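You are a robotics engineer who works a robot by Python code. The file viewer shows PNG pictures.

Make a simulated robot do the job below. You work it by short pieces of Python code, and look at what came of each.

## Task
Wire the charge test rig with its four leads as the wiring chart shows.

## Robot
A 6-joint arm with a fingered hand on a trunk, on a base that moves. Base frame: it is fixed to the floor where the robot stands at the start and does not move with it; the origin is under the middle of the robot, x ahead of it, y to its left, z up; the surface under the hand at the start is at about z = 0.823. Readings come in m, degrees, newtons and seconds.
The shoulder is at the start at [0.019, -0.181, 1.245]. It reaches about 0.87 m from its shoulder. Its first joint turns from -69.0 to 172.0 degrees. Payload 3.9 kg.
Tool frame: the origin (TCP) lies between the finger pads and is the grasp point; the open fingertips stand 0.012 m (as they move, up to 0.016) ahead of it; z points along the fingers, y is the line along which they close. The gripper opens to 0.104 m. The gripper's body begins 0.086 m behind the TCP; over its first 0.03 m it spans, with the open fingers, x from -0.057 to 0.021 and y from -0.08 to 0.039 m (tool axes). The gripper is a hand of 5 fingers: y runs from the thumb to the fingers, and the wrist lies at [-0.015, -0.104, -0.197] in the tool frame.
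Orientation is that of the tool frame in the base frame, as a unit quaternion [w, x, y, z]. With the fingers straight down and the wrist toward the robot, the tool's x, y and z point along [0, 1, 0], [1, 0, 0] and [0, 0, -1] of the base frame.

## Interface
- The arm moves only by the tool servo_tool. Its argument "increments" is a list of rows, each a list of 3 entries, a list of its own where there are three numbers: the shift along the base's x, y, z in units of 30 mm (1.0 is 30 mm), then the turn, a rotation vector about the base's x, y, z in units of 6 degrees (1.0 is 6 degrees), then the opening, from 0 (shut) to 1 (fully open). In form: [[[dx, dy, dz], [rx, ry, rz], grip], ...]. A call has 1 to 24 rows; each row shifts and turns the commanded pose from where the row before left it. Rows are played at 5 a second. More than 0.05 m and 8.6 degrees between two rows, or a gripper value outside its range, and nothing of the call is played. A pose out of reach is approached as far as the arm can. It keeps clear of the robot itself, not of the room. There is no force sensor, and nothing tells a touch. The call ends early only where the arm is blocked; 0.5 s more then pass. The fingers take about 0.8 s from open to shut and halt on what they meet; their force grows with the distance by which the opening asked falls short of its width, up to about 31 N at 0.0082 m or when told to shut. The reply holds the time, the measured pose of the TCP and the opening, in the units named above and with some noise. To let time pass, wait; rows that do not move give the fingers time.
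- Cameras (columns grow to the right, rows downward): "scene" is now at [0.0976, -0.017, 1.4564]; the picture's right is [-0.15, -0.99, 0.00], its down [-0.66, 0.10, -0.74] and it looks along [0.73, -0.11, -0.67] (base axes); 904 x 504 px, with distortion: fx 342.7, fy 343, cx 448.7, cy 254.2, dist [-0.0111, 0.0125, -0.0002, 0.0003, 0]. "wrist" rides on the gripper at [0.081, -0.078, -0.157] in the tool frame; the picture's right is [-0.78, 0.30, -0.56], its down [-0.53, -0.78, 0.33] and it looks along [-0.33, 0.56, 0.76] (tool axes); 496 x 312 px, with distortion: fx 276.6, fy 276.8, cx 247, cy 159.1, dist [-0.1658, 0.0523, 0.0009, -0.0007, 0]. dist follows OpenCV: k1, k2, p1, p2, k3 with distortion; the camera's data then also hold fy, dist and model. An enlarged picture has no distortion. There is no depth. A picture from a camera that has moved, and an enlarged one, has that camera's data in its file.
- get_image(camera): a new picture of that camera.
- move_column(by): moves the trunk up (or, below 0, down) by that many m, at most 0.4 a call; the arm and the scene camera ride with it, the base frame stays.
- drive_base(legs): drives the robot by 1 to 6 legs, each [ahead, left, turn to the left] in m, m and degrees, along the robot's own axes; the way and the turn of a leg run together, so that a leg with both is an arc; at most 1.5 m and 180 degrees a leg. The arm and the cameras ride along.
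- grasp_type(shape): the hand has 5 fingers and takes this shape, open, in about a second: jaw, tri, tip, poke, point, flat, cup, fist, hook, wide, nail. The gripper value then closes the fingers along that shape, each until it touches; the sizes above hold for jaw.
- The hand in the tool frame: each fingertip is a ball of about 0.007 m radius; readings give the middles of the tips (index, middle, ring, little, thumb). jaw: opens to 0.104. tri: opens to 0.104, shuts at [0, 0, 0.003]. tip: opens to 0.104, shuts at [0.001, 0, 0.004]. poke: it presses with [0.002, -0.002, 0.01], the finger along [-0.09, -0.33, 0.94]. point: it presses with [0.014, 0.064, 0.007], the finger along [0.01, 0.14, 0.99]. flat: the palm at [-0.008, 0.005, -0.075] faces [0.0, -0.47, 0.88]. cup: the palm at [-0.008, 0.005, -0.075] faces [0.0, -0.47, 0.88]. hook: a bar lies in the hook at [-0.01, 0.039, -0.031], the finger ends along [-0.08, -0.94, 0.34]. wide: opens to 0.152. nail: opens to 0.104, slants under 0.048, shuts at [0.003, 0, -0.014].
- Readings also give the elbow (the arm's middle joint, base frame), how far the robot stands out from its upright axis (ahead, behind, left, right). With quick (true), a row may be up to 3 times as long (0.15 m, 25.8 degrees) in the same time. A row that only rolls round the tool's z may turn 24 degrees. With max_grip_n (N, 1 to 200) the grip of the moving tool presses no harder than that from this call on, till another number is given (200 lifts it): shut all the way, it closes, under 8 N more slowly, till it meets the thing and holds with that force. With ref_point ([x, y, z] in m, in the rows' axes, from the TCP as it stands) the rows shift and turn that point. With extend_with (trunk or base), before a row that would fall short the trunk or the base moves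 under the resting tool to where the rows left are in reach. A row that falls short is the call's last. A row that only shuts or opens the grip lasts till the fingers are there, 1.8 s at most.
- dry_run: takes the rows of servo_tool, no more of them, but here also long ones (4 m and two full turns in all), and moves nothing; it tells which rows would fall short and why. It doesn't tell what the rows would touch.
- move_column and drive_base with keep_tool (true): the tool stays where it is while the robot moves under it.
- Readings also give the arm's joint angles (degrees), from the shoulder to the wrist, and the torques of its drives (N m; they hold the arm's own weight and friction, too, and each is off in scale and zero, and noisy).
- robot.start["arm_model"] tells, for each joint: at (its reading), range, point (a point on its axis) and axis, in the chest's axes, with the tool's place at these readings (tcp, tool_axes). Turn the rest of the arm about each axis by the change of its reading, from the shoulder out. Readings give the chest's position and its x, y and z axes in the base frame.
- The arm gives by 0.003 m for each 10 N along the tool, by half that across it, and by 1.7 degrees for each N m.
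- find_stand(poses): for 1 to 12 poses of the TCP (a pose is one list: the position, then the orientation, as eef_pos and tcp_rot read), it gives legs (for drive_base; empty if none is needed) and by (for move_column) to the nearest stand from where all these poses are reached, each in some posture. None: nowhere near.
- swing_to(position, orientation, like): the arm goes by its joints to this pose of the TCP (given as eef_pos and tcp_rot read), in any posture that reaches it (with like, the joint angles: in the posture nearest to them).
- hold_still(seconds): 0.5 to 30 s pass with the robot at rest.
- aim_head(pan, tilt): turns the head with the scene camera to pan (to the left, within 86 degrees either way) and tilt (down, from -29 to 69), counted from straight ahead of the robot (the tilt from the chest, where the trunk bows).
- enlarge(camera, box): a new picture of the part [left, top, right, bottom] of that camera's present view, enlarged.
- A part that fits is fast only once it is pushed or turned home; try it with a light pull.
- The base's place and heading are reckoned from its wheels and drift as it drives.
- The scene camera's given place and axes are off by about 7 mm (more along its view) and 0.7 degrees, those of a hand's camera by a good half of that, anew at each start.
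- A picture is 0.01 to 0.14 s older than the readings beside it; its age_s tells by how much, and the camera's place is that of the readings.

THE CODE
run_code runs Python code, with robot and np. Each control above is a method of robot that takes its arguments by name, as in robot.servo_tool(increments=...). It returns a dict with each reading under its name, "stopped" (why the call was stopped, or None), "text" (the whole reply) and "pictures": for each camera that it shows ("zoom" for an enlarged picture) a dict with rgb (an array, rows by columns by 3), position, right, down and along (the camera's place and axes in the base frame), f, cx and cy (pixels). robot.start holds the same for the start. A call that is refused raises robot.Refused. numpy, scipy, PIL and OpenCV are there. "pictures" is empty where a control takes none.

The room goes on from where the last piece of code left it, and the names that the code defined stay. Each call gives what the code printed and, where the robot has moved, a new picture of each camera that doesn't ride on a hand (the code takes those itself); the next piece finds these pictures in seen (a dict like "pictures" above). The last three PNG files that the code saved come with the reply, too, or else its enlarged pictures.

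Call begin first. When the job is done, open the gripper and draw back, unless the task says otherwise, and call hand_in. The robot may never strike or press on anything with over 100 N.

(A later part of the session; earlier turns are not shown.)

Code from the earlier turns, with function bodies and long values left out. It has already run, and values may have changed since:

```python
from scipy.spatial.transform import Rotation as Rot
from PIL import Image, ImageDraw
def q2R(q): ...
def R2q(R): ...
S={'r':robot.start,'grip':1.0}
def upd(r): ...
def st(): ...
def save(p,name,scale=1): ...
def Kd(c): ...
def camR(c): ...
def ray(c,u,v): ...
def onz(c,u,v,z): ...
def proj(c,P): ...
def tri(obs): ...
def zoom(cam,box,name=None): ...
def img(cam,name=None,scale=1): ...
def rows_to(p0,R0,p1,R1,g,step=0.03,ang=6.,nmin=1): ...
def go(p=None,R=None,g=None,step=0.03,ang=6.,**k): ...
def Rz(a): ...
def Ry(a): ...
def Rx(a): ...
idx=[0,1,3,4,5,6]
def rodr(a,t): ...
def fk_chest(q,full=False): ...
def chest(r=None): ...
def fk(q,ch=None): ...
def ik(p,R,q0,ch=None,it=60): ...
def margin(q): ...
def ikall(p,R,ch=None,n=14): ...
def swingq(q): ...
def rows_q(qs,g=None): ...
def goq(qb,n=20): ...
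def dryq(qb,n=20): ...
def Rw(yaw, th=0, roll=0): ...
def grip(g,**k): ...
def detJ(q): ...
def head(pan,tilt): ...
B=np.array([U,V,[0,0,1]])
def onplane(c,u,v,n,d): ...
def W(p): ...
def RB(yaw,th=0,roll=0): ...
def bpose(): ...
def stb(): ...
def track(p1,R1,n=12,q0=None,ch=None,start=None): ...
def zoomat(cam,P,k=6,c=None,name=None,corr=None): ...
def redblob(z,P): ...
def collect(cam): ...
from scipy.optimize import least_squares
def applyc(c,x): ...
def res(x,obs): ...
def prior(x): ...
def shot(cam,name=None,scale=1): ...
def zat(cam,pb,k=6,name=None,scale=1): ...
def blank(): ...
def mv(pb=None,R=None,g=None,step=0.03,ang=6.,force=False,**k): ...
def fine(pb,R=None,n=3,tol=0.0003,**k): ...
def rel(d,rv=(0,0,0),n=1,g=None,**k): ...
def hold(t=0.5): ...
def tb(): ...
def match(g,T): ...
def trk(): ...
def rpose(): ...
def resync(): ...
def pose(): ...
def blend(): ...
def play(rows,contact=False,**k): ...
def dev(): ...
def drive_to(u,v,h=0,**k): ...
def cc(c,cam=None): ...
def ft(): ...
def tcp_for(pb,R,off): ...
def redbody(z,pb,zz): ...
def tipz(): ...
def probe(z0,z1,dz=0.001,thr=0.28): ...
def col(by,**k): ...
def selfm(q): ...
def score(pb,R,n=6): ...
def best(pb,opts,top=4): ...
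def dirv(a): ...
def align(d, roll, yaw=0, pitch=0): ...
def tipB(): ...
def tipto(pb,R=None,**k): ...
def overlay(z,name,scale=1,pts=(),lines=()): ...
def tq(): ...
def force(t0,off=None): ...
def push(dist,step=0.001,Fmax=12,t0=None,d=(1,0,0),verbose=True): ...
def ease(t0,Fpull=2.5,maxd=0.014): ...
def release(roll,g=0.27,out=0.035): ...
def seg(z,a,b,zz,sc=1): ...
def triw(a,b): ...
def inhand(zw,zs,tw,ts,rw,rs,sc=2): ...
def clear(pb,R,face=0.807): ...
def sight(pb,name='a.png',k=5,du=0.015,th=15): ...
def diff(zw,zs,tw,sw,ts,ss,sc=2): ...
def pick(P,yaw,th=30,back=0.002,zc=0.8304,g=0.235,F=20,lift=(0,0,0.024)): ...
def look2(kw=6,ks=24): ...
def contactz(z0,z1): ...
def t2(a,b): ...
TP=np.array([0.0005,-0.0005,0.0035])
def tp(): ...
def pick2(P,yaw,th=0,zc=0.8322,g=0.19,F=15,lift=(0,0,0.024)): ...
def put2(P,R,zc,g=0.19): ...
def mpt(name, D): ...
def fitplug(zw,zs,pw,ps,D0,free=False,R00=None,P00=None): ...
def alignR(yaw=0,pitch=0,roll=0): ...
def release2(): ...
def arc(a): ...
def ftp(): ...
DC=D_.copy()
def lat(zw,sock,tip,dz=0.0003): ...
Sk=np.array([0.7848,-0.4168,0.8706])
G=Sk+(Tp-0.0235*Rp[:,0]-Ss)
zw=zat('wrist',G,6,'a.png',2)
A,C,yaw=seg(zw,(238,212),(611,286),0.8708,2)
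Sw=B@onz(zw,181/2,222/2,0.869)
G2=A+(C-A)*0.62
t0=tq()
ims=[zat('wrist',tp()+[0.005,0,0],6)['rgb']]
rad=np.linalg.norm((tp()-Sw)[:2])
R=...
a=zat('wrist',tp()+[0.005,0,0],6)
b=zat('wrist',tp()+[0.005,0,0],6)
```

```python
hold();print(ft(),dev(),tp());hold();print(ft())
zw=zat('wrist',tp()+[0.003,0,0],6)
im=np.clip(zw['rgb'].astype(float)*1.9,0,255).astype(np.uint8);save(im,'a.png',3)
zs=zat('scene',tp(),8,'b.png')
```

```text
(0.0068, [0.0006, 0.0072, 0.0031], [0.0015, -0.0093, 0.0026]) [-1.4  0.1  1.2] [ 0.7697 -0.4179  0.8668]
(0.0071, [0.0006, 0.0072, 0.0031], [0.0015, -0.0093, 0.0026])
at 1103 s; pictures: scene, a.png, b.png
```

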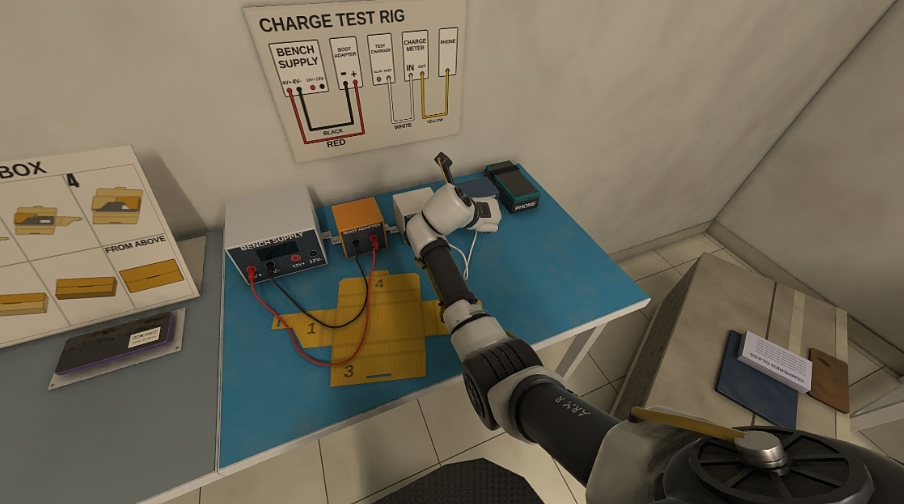

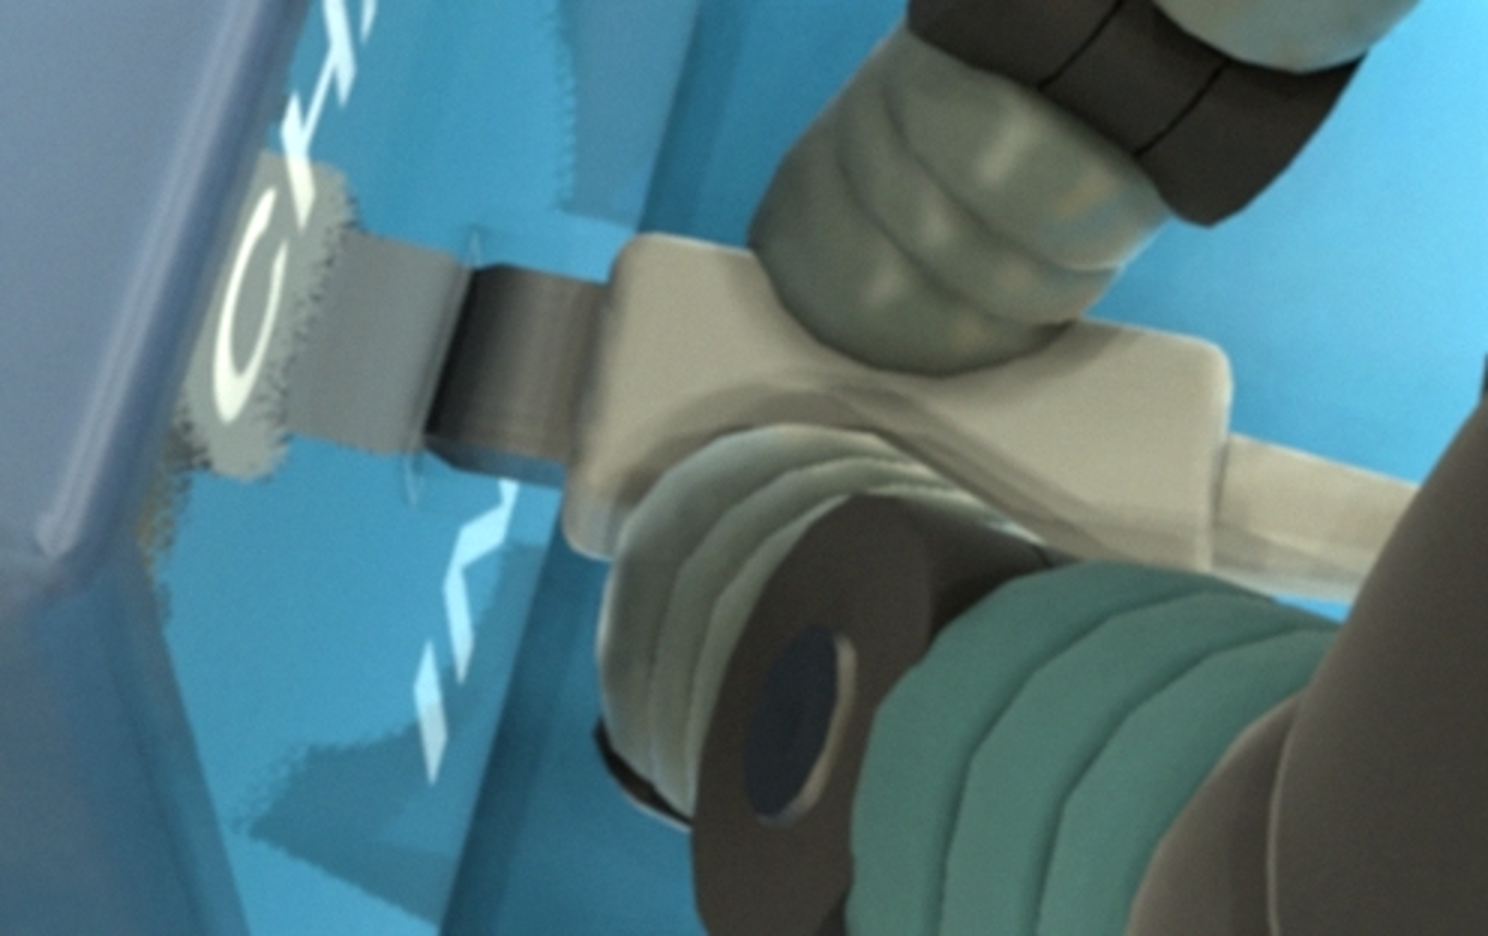

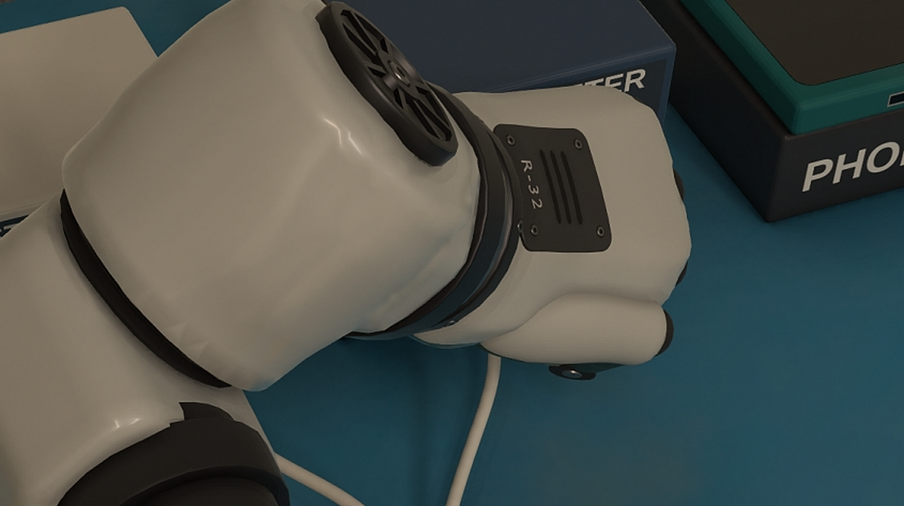

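```python
p,R=pose()
ti=np.array(ft()[1]);tt=np.array(ft()[2])
for t_ in (ti,tt): print(proj(zw,p+R@t_)[0]*3, B@(p+R@t_))
# single-view fit of the plug
pw={'cRT':(500,264),'mRT':(607,286),'cLT':(457,447),'mLT':(566,461),'cLB':(461,470),'mLB':(560,488),'fRT':(628,229),'fLT':(570,505),'fLB':(565,553),'rRT':(1237,346)}
def f(x):
    Rr=Rot.from_euler('ZYX',x[3:],degrees=True).as_matrix();out=[]
    for k,uv in pw.items(): out+=list(proj(zw,W(x[:3]+Rr@mpt(k,DC)))[0]*3-np.array(uv))
    return out
for pit in (0,-20,10):
    s=least_squares(f,[0.787,-0.418,0.869,0,pit,0],x_scale=[.001]*3+[1]*3);print(s.x,np.round(np.sqrt(np.mean(s.fun**2)),1))
print(np.round(s.fun))
for z_ in (0.864,0.866,0.869): print(B@onz(zw,445/3,365/3,z_))
```

```text
[882.5743 303.3163] [ 0.7686 -0.4255  0.8672]
[747.4905 656.0337] [ 0.7711 -0.4092  0.8681]
[ 0.7859 -0.4191  0.8687  1.0657 -4.5235 -3.7155] 8.5
[ 0.7859 -0.4191  0.8687  1.0658 -4.5237 -3.7157] 8.5
[ 0.7859 -0.4191  0.8687  1.066  -4.5241 -3.7156] 8.5
[ -3.  -6.   7.  -6.  -4.   8.   7.  16.  -8.   4.  11.   8.  -7.   5.  -2. -20.  -0. -13.  -2.   3.]
[ 0.7863 -0.4209  0.864 ]
[ 0.786 -0.42   0.866]
[ 0.7855 -0.4187  0.869 ]
at 1103 s; pictures: none, as the robot has not moved
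```

```python
t0=tq();ims=[]
for d in ([0.001,0,0.0004],[0.001,0,0.0003],[0.001,0,0.0],[0.001,0,0]):
    rel(d,contact=True);F=force(t0);print(np.round(F,1),dev(),ft())
    ims.append(zat('wrist',tp()+[0.005,0,0],6)['rgb'])
    if F[0]>4.5: break
while len(ims)<4: ims.append(ims[-1]*0)
save(np.vstack([np.hstack(ims[:2]),np.hstack(ims[2:])]),'a.png',1.6)
```

```text
[-0.1  0.6  0.5] [-0.4  0.8  0.7] (0.0072, [0.0006, 0.0072, 0.0031], [0.0015, -0.0093, 0.0026])
[-1.9  0.8  1. ] [ 0.4 -0.4  1.1] (0.0078, [0.0006, 0.0072, 0.0031], [0.002, -0.0089, 0.0021])
[-1.8  0.7  0.6] [-0.9 -0.5  1.3] (0.0078, [0.0006, 0.0072, 0.0031], [0.002, -0.0089, 0.0021])
[-0.5  0.8  0.8] [-1.5 -0.6  1.4] (0.0077, [0.0006, 0.0072, 0.0031], [0.0014, -0.0091, 0.0025])
at 1106 s; pictures: scene, a.png
```

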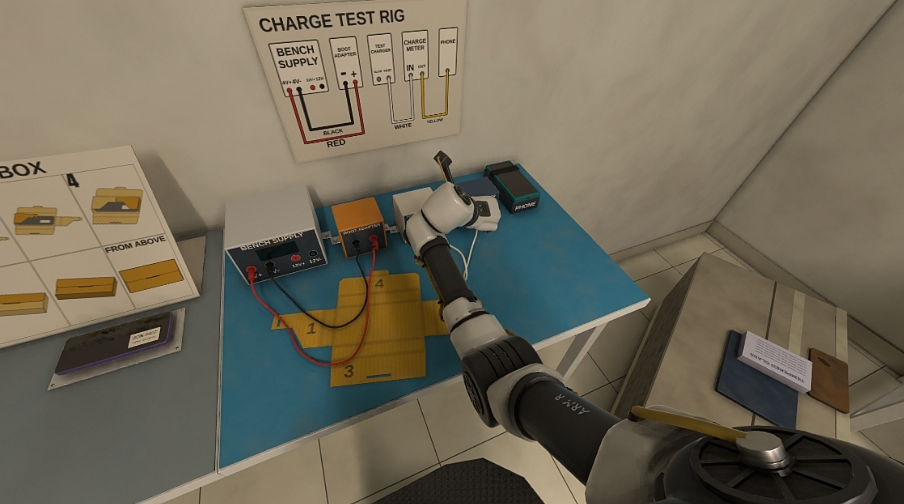

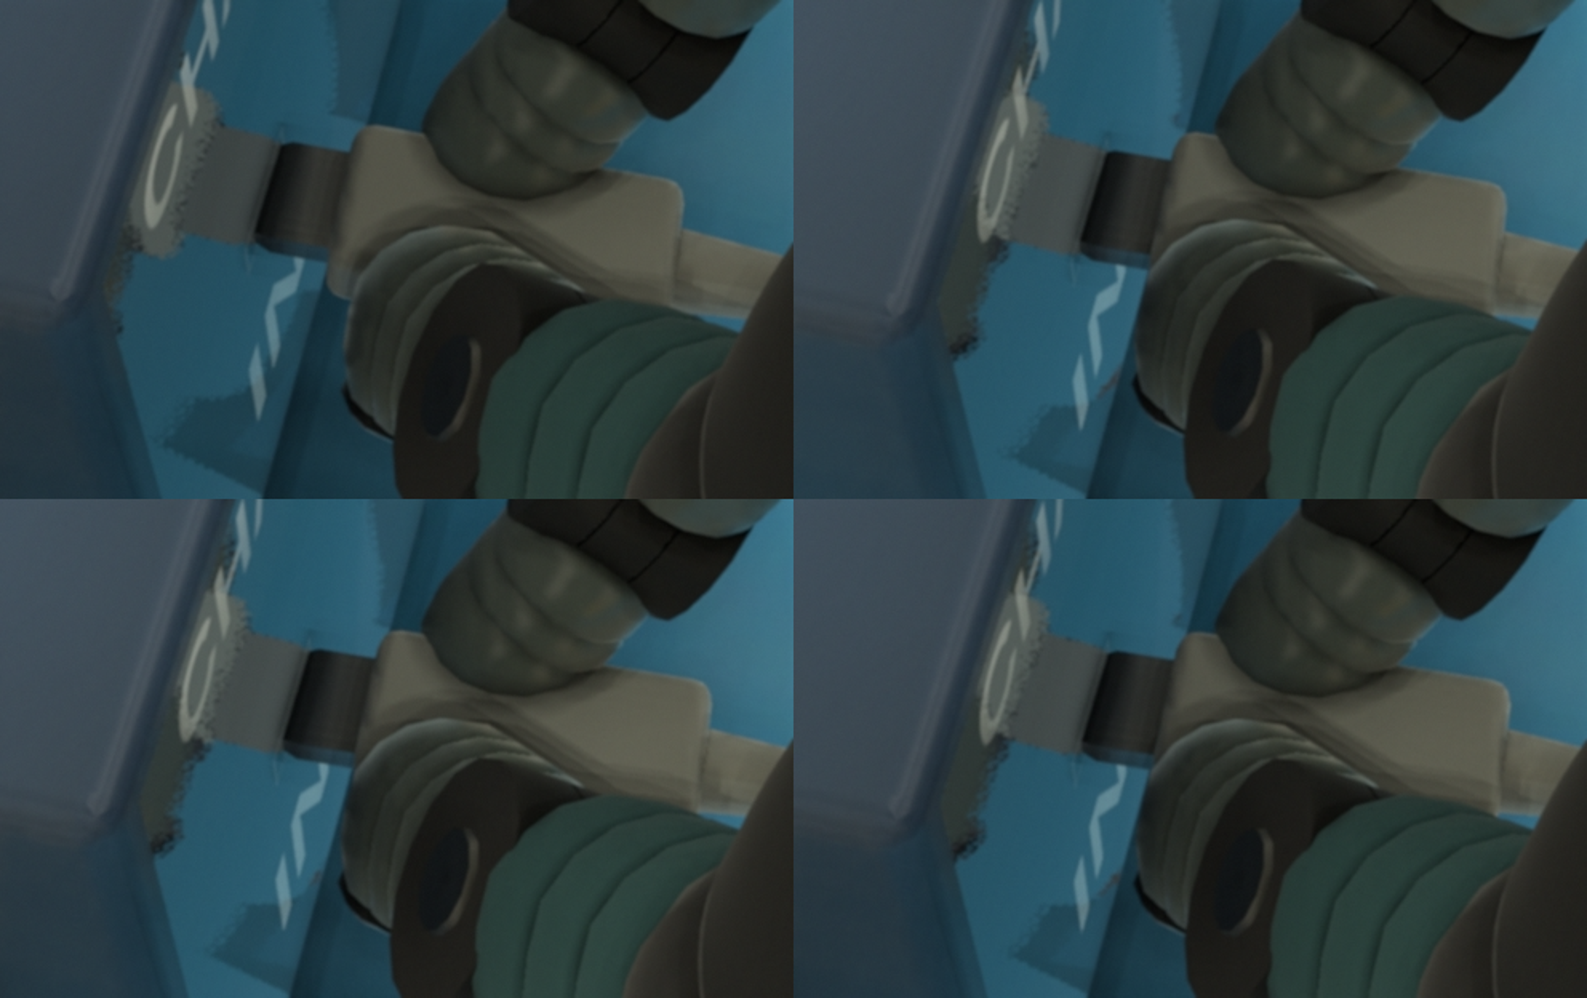

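```python
a=zat('wrist',tp()+[0.005,0,0],6)
grip(0.075);hold();print(ft())
b=zat('wrist',tp()+[0.005,0,0],6);save(np.hstack([a['rgb'],b['rgb']]),'a.png',1.8)
print(S['r']['text'][:1500])
```

```text
(0.0072, [0.0004, 0.0089, 0.0029], [0.001, -0.0102, 0.0031])
time_s: 1106.8
eef_pos: [0.5731, -0.6639, 0.8702]
tcp_rot: [0.073, 0.927, -0.228, 0.289]
grip_width: 0.0072
shape: tip
fingertips: [[0.0004, 0.0089, 0.0029], [-0.0078, -0.0034, -0.0592], [-0.0255, -0.0046, -0.0647], [-0.0369, -0.0046, -0.0704], [0.001, -0.0102, 0.0031]]
joint angles: [36.2, 2.7, 0.0, 64.9, -40.3, -73.2, 110.9]
joint torques: [16.07, 2.88, -0.25, 7.05, -1.51, 0.57, 0.03]
elbow: [0.2491, -0.3569, 0.9673]
trunk travel left (down, up): [-0.332, 0.125]
robot x, y, heading: [0.1067, -0.0931, -20.9]
stands out: [0.655, 0.324, 0.284, 0.407]
chest position: [0.0892, -0.0871, 1.2278]
chest axes: [[0.9341, -0.3543, -0.0444], [0.3547, 0.935, 0.0022], [0.0408, -0.0178, 0.999]]
head pan, tilt: [-25.0, 45.1]
at 1107 s; pictures: scene, a.png
```

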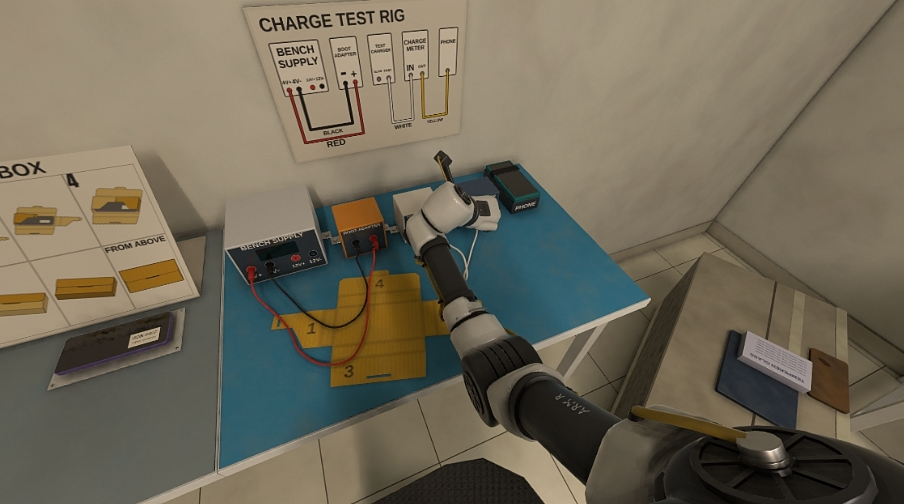

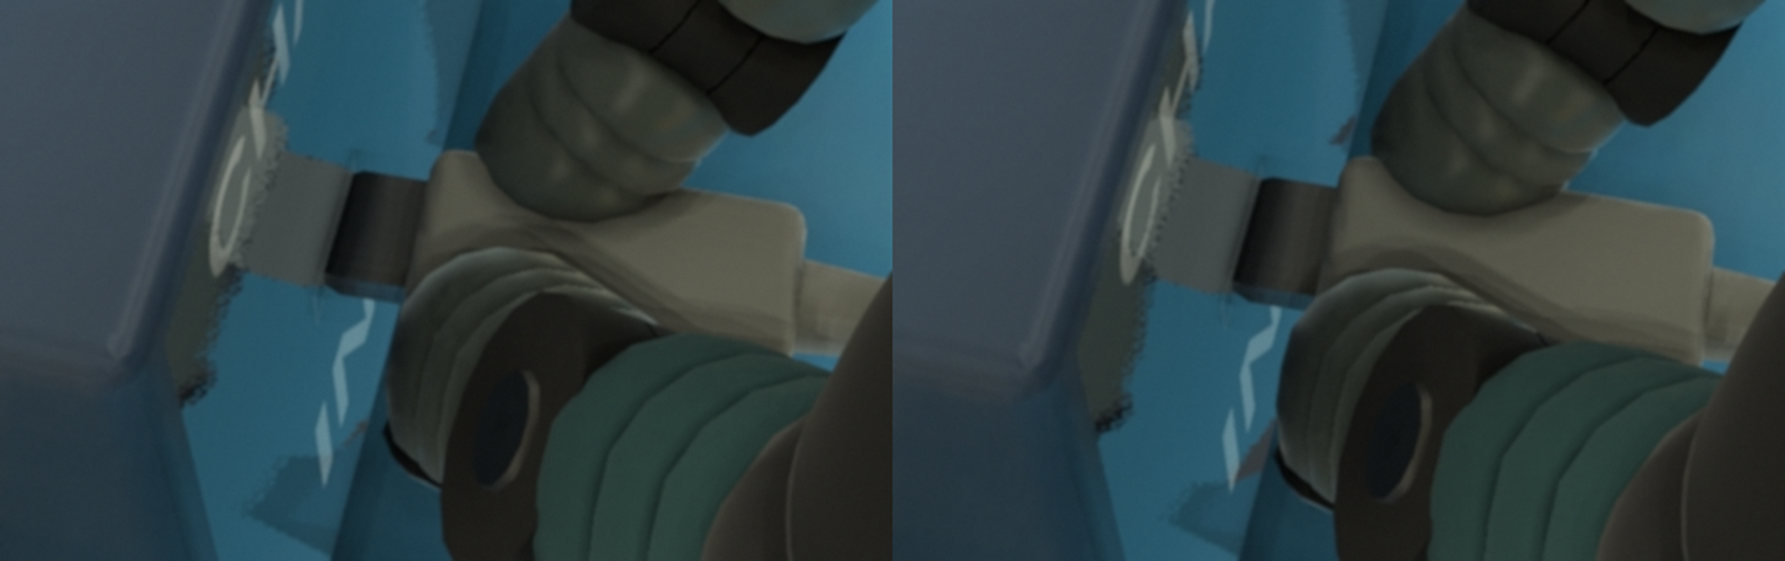

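```python
ims=[zat('wrist',tp()+[0.0,0,0],6)['rgb']]
grip(0,max_grip_n=7);hold();print(ft())
ims.append(zat('wrist',tp()+[0.0,0,0],6)['rgb'])
for i in range(2):
    rel([0,0,0.0012],contact=True);print(ft(),dev(),np.round(force(t0),1))
    ims.append(zat('wrist',tp()+[0.0,0,0],6)['rgb'])
save(np.clip(np.vstack([np.hstack(ims[:2]),np.hstack(ims[2:])])*1.6,0,255).astype(np.uint8),'a.png',1.6)
```

```text
(0.0057, [0.0011, 0.0081, 0.0032], [0.0002, -0.0092, 0.003])
(0.0057, [0.0011, 0.0081, 0.0032], [0.0002, -0.0092, 0.003]) [ 0.1  0.9 -1.2] [-3.6  1.2  0.9]
(0.0057, [0.0011, 0.0081, 0.0032], [0.0002, -0.0092, 0.003]) [-1.2  0.8 -0.9] [-3.4  0.3  0.9]
at 1109 s; pictures: scene, a.png
```

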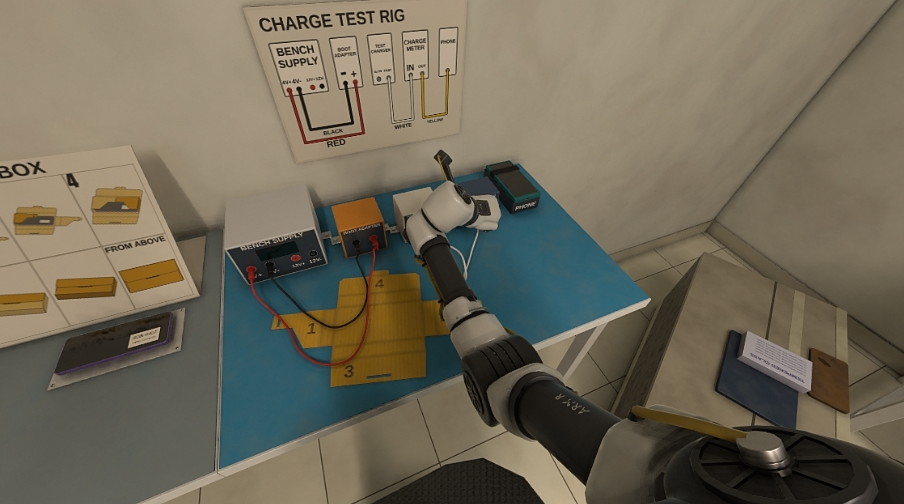

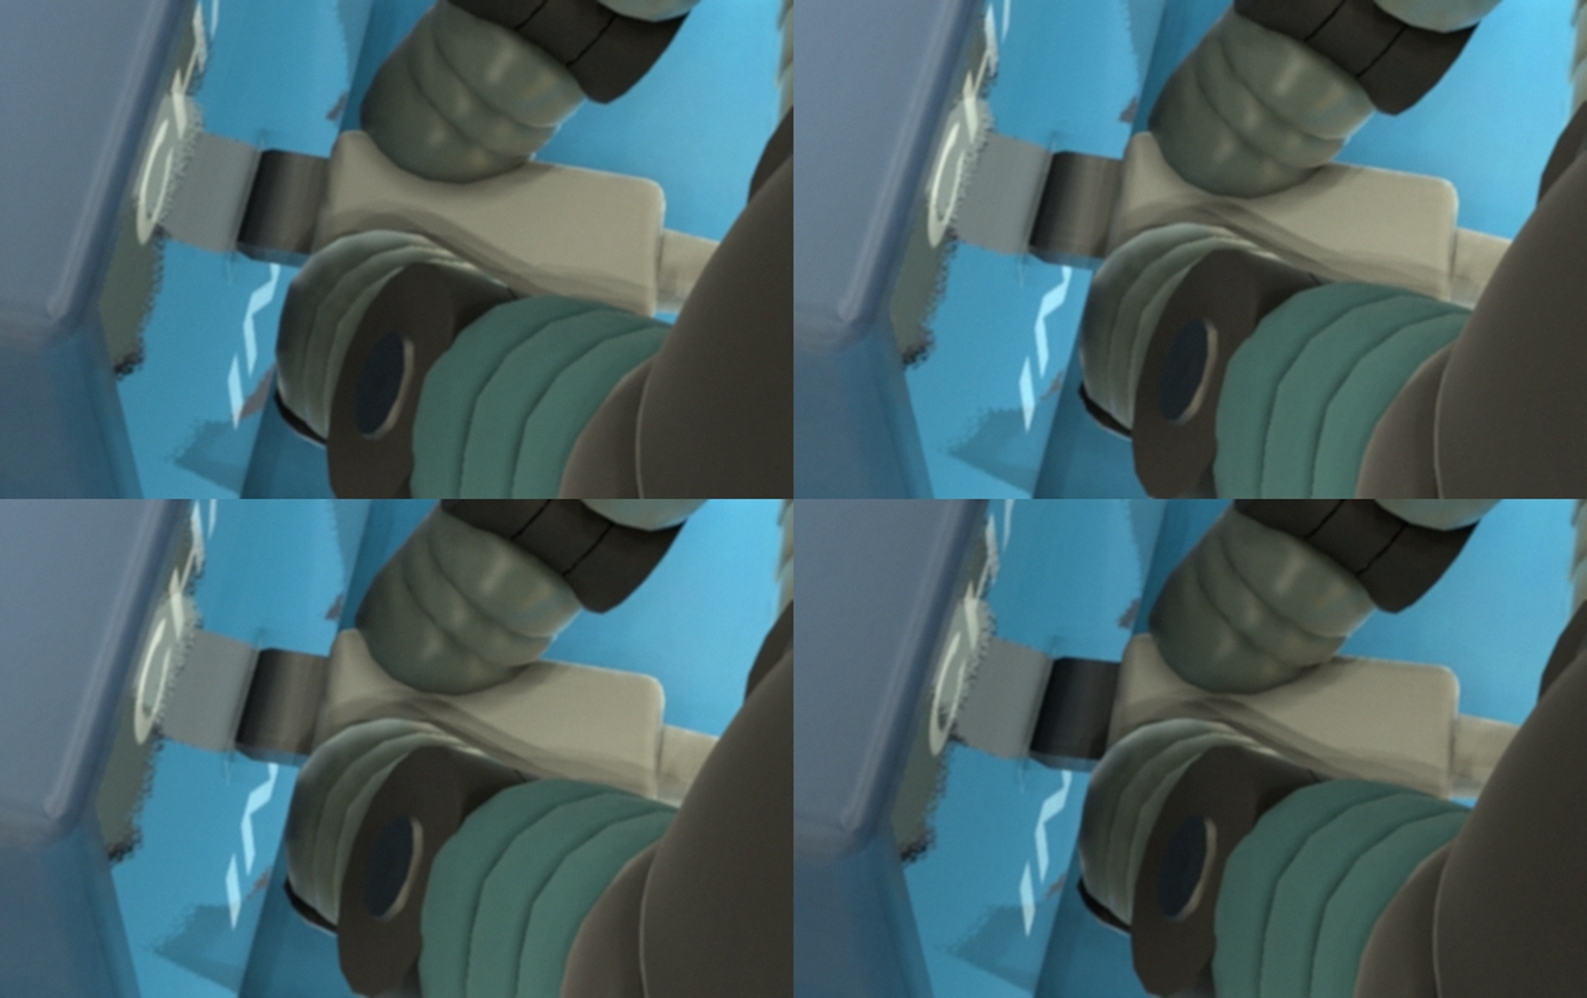

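```python
t0=tq()
grip(0,max_grip_n=13);hold();print(ft(),np.round(force(t0),1))
ims=[zat('wrist',tp()+[0.0,0,0],6)['rgb']]
for i in range(3):
    rel([0.001,0,0.0],contact=True);print(ft(),dev(),np.round(force(t0),1))
    ims.append(zat('wrist',tp()+[0.0,0,0],6)['rgb'])
save(np.clip(np.vstack([np.hstack(ims[:2]),np.hstack(ims[2:])])*1.6,0,255).astype(np.uint8),'a.png',1.6)
```

```text
(0.0055, [0.0019, 0.0075, 0.0033], [-0.0002, -0.007, 0.0022]) [-0.3  0.7  0.8]
(0.0056, [0.0019, 0.0075, 0.0033], [0.0004, -0.0084, 0.0023]) [-2.4  0.8 -0.9] [1.8 0.8 0.7]
(0.0056, [0.0019, 0.0075, 0.0033], [-0.0003, -0.007, 0.0023]) [-1.3 -0.5 -0.4] [ 4.3 -0.   0.4]
(0.0056, [0.0019, 0.0075, 0.0033], [-0.0003, -0.007, 0.0023]) [-3.2 -0.4 -0.9] [ 6.2 -0.8 -0.4]
at 1112 s; pictures: scene, a.png
```

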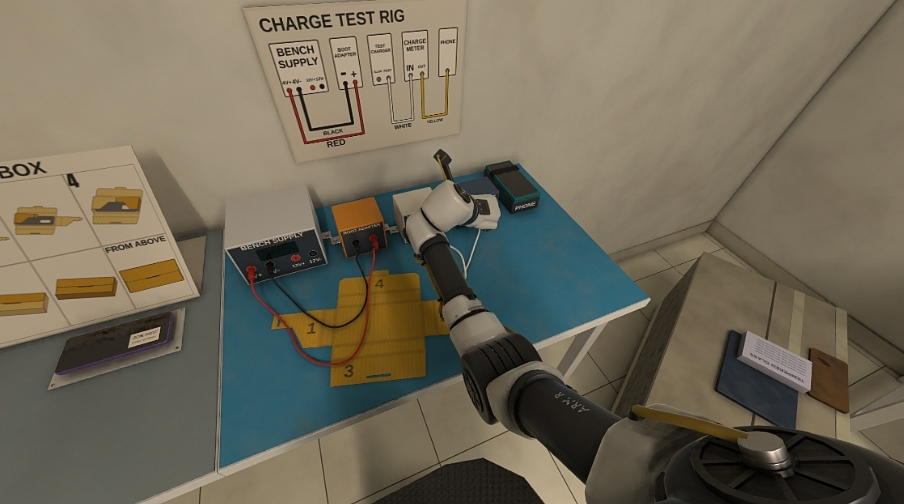

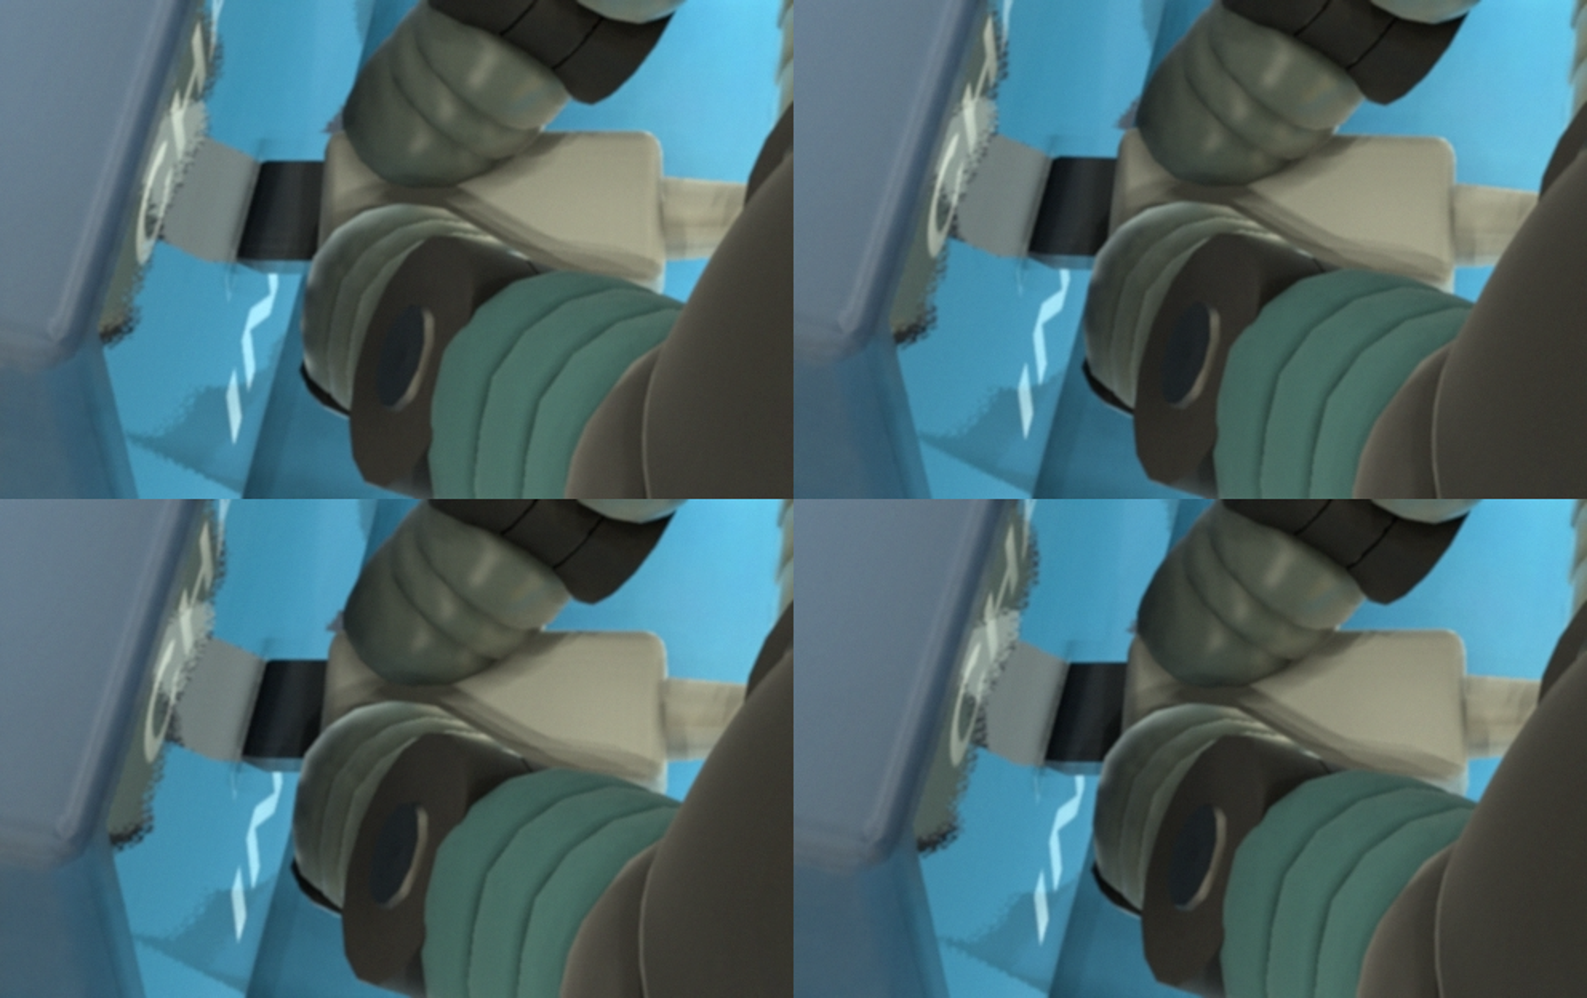

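```python
from PIL import ImageDraw
zw=zat('wrist',tp()+[0.005,0,0],6);p,R=pose()
print('free-air index would be at',proj(zw,p+R@np.array([0.0016,0.0157,0.0043]))[0]*1.8, zw['f'])
zw=zat('wrist',tp(),3)
im=Image.fromarray(np.clip(zw['rgb'].astype(float)*1.8,0,255).astype(np.uint8)).resize((1488,936),Image.BICUBIC);dr=ImageDraw.Draw(im)
for t_ in S['r']['fingertips']:
    P=p+R@np.array(t_);uv=proj(zw,P)[0]*3;r=0.007*zw['f']/((P-zw['position'])@zw['along'])*3
    dr.ellipse([uv[0]-r,uv[1]-r,uv[0]+r,uv[1]+r],outline=(255,0,0))
im.save('a.png')
```

```text
free-air index would be at [570.8294  73.9699] 1581.7
at 1112 s; pictures: a.png
```

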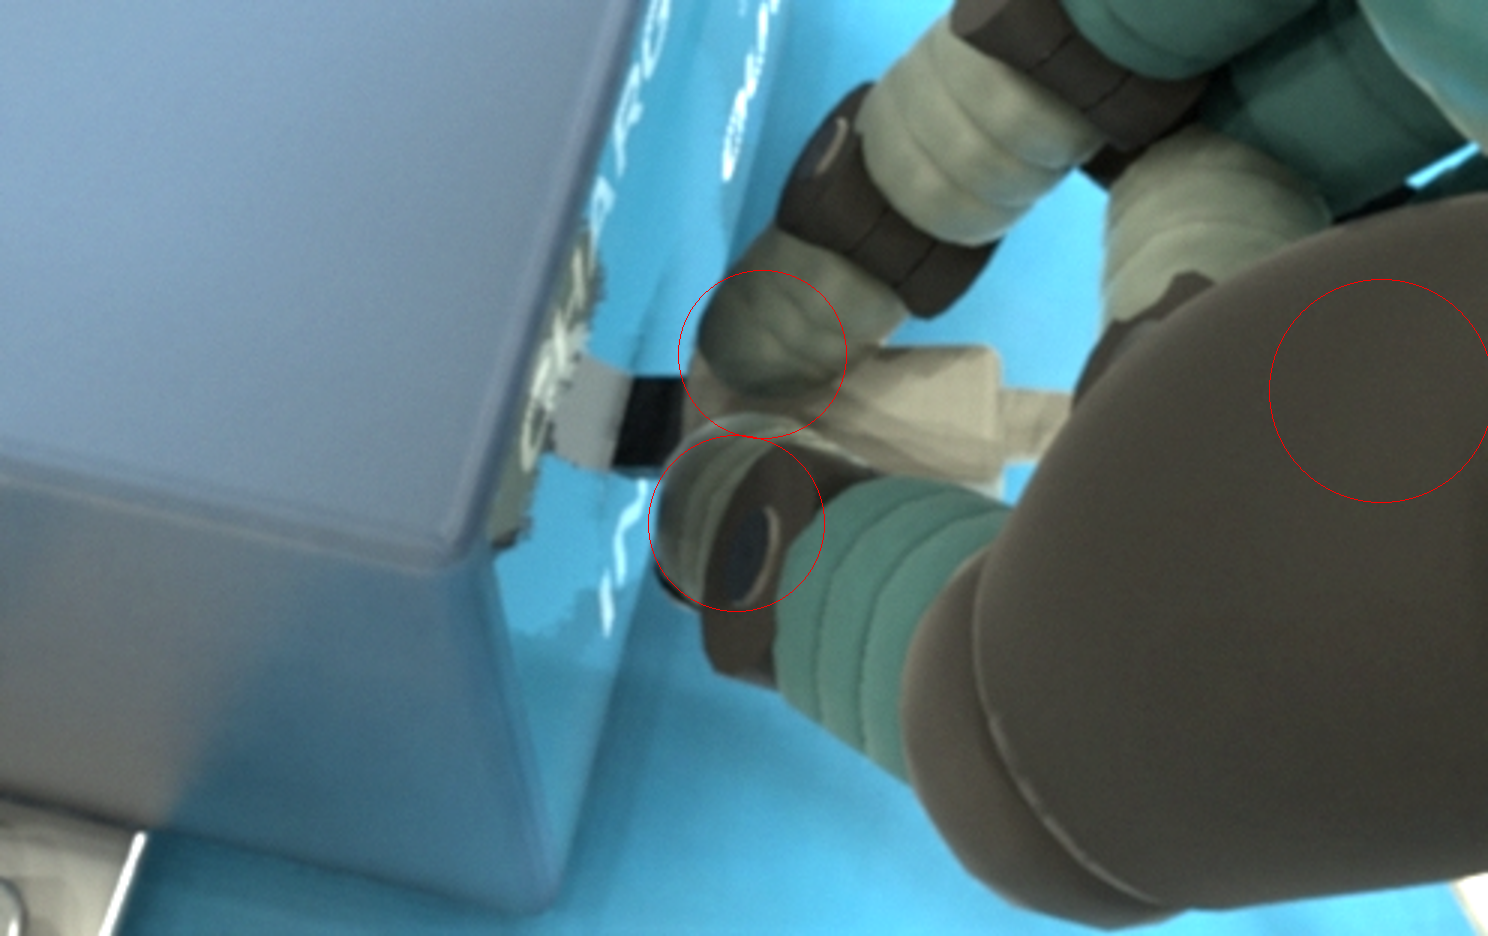

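```python
ims=[]
for d in ([0,0.001,0],[0.0005,0.0006,0],[0.001,0,0],[0.001,0,0]):
    rel(d,contact=True);F=force(t0);print(ft(),dev(),np.round(F,1))
    ims.append(zat('wrist',tp()+[0.0,0,0],6)['rgb'])
save(np.clip(np.vstack([np.hstack(ims[:2]),np.hstack(ims[2:])])*1.6,0,255).astype(np.uint8),'a.png',1.6)
```

```text
(0.0055, [0.0019, 0.0075, 0.0033], [-0.0003, -0.007, 0.0023]) [-3.1 -0.9 -0.9] [5.2 1.1 0.3]
(0.0054, [0.0019, 0.0075, 0.0033], [0.0017, -0.0072, 0.0019]) [-3.4 -1.   0.8] [5.9 1.5 0.3]
(0.0054, [0.0019, 0.0075, 0.0033], [0.0017, -0.0072, 0.0019]) [-3.4 -0.3  0.7] [ 9.2 -0.5 -1.2]
(0.0054, [0.0019, 0.0075, 0.0033], [0.0017, -0.0072, 0.0019]) [-4.3 -0.3  0.7] [ 8.6 -0.2 -1.1]
at 1114 s; pictures: scene, a.png
```

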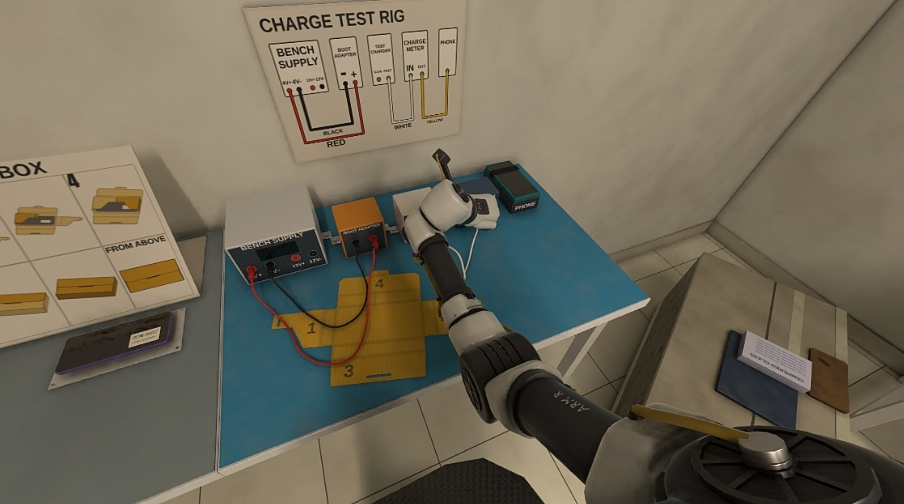

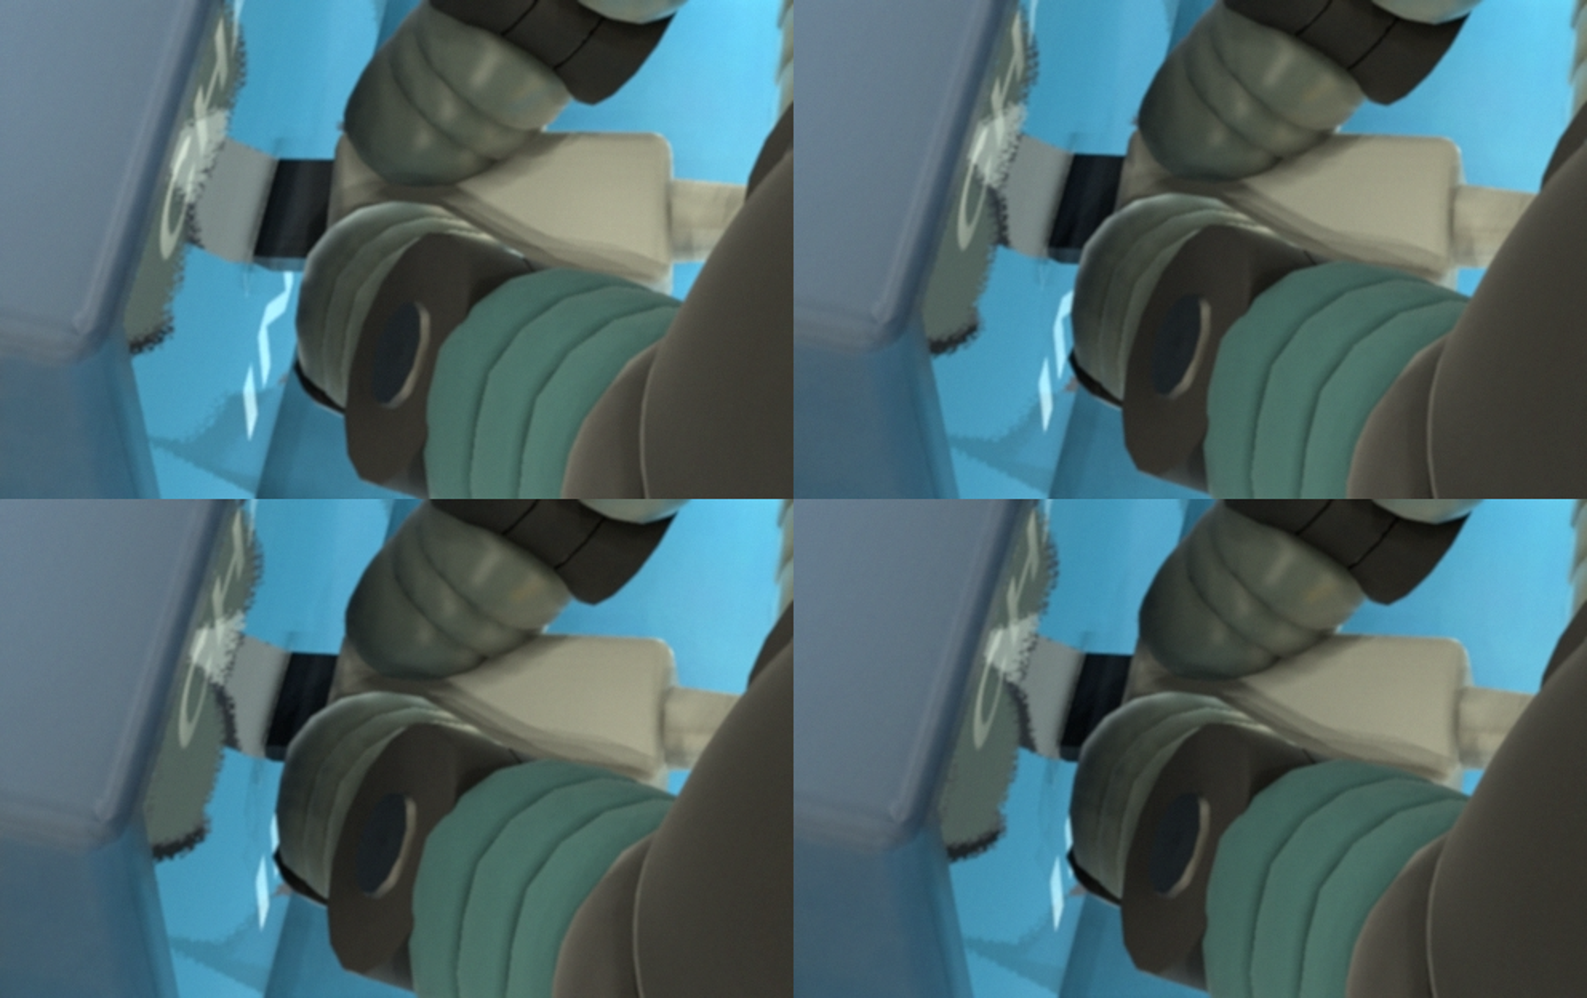

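```python
ims=[]
rel([-0.002,-0.0003,0],contact=True);print(ft(),dev(),np.round(force(t0),1))
ims.append(zat('wrist',tp()+[0.0,0,0],6)['rgb'])
grip(0,max_grip_n=3);rel([-0.001,0,0],contact=True);print(ft(),dev(),np.round(force(t0),1))
for g in (0.06,0.10,0.14):
    grip(g);hold();print(ft(),dev(),np.round(force(t0),1))
    ims.append(zat('wrist',tp()+[0.0,0,0],6)['rgb'])
save(np.clip(np.vstack([np.hstack(ims[:2]),np.hstack(ims[2:])])*1.6,0,255).astype(np.uint8),'a.png',1.6)
```

```text
(0.0054, [0.0019, 0.0075, 0.0033], [0.0017, -0.0072, 0.0019]) [-2.3 -0.1  0.6] [ 9.1 -1.  -1.8]
(0.0053, [0.0008, 0.0084, 0.0044], [0.0019, -0.0084, 0.0028]) [ 0.5 -0.4  0.8] [-0.1  1.3  0.2]
(0.0054, [0.0014, 0.0101, 0.0046], [0.0018, -0.01, 0.0027]) [ 0.2 -0.4  0.6] [-0.6  1.3  0.1]
(0.0117, [0.0017, 0.0117, 0.0036], [-0.0002, -0.0129, 0.0033]) [ 0.3 -0.3  0.5] [-0.6  1.2 -0.2]
(0.0146, [0.0002, 0.0145, 0.0045], [0.0002, -0.0145, 0.0025]) [ 0.2 -0.4  0.5] [-0.8  1.6  0.4]
at 1119 s; pictures: scene, a.png
```

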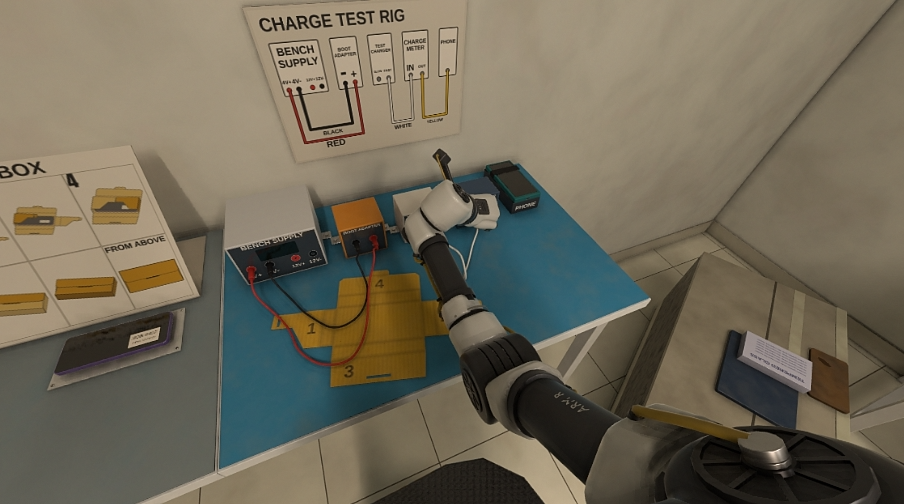

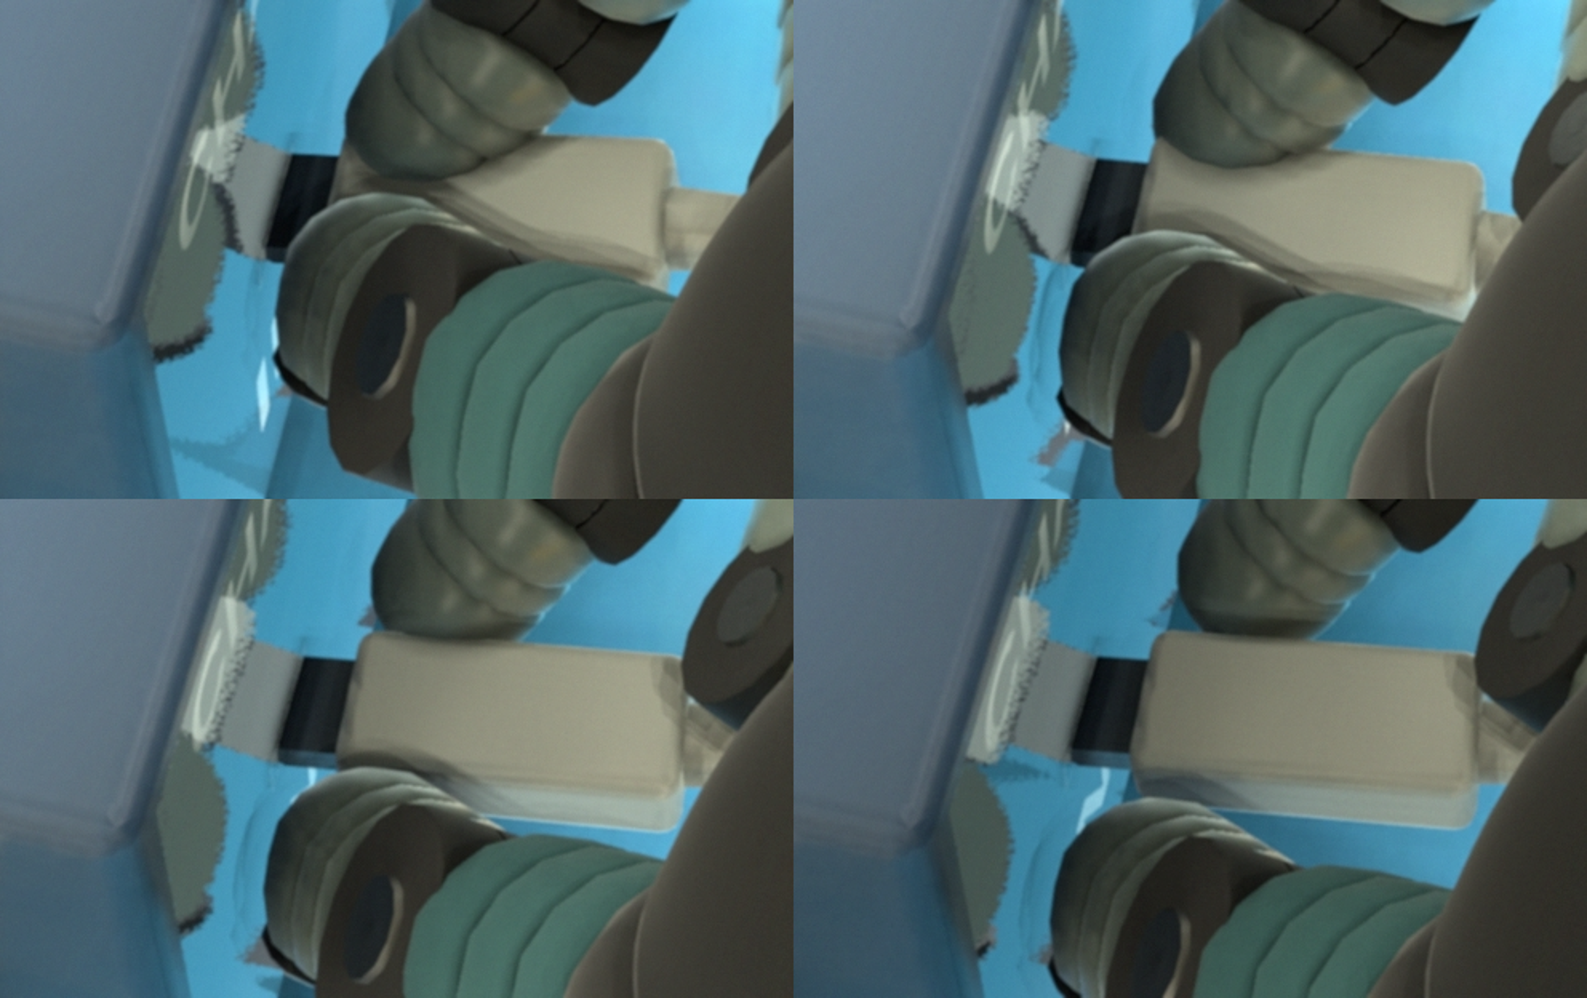

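```python
grip(0.24,max_grip_n=200)
rel([-0.004,0,0.018],n=5,contact=True);rel([-0.03,0,0.015],n=3,contact=True)
R=RB(45,35,0);mv(tcp_for([0.68,-0.47,0.91],R,TP),R,step=0.015,ang=5)
mv(tcp_for([0.62,-0.46,0.93],R,TP),R,step=0.015,ang=5)
zs=zat('scene',Sk-[0.018,0,0.003],20,'b.png')
b0=bpose()[0]
print(S['r']['chest position'])
for bu,bv in [(0.135,-0.05),(0.14,-0.1),(0.14,-0.14)]:
    off=np.array([bu-b0[0],bv-b0[1],0])
    for P,o in [((0.767,-0.42,0.869),(-3,35,85)),((0.767,-0.44,0.869),(-3,35,85))]:
        R=RB(*o)
        q,mm,me,ms=track(W(tcp_for(np.array(P)-off,R,TP)),R,14)
        print(bu,bv,round(mm,1),round(me*1000,1),round(selfm(q),1),round(ms,3),np.round(q[idx]))
```

```text
[0.0862, -0.0902, 1.2276]
0.135 -0.05 30.1 0.1 47.4 0.051 [ 43.  31.  51.  70. -78. 104.]
0.135 -0.05 30.3 0.2 49.6 0.036 [ 47.  32.  42.  70. -78.  99.]
0.14 -0.1 29.7 0.1 42.4 0.057 [ 35.  29.  66.  67. -76. 114.]
0.14 -0.1 29.8 0.1 44.5 0.056 [ 37.  30.  62.  69. -77. 111.]
0.14 -0.14 29.4 0.1 37.9 0.058 [ 32.  25.  73.  63. -76. 119.]
0.14 -0.14 29.5 0.1 40.2 0.057 [ 33.  27.  70.  65. -76. 117.]
at 1127 s; pictures: scene, b.png
```

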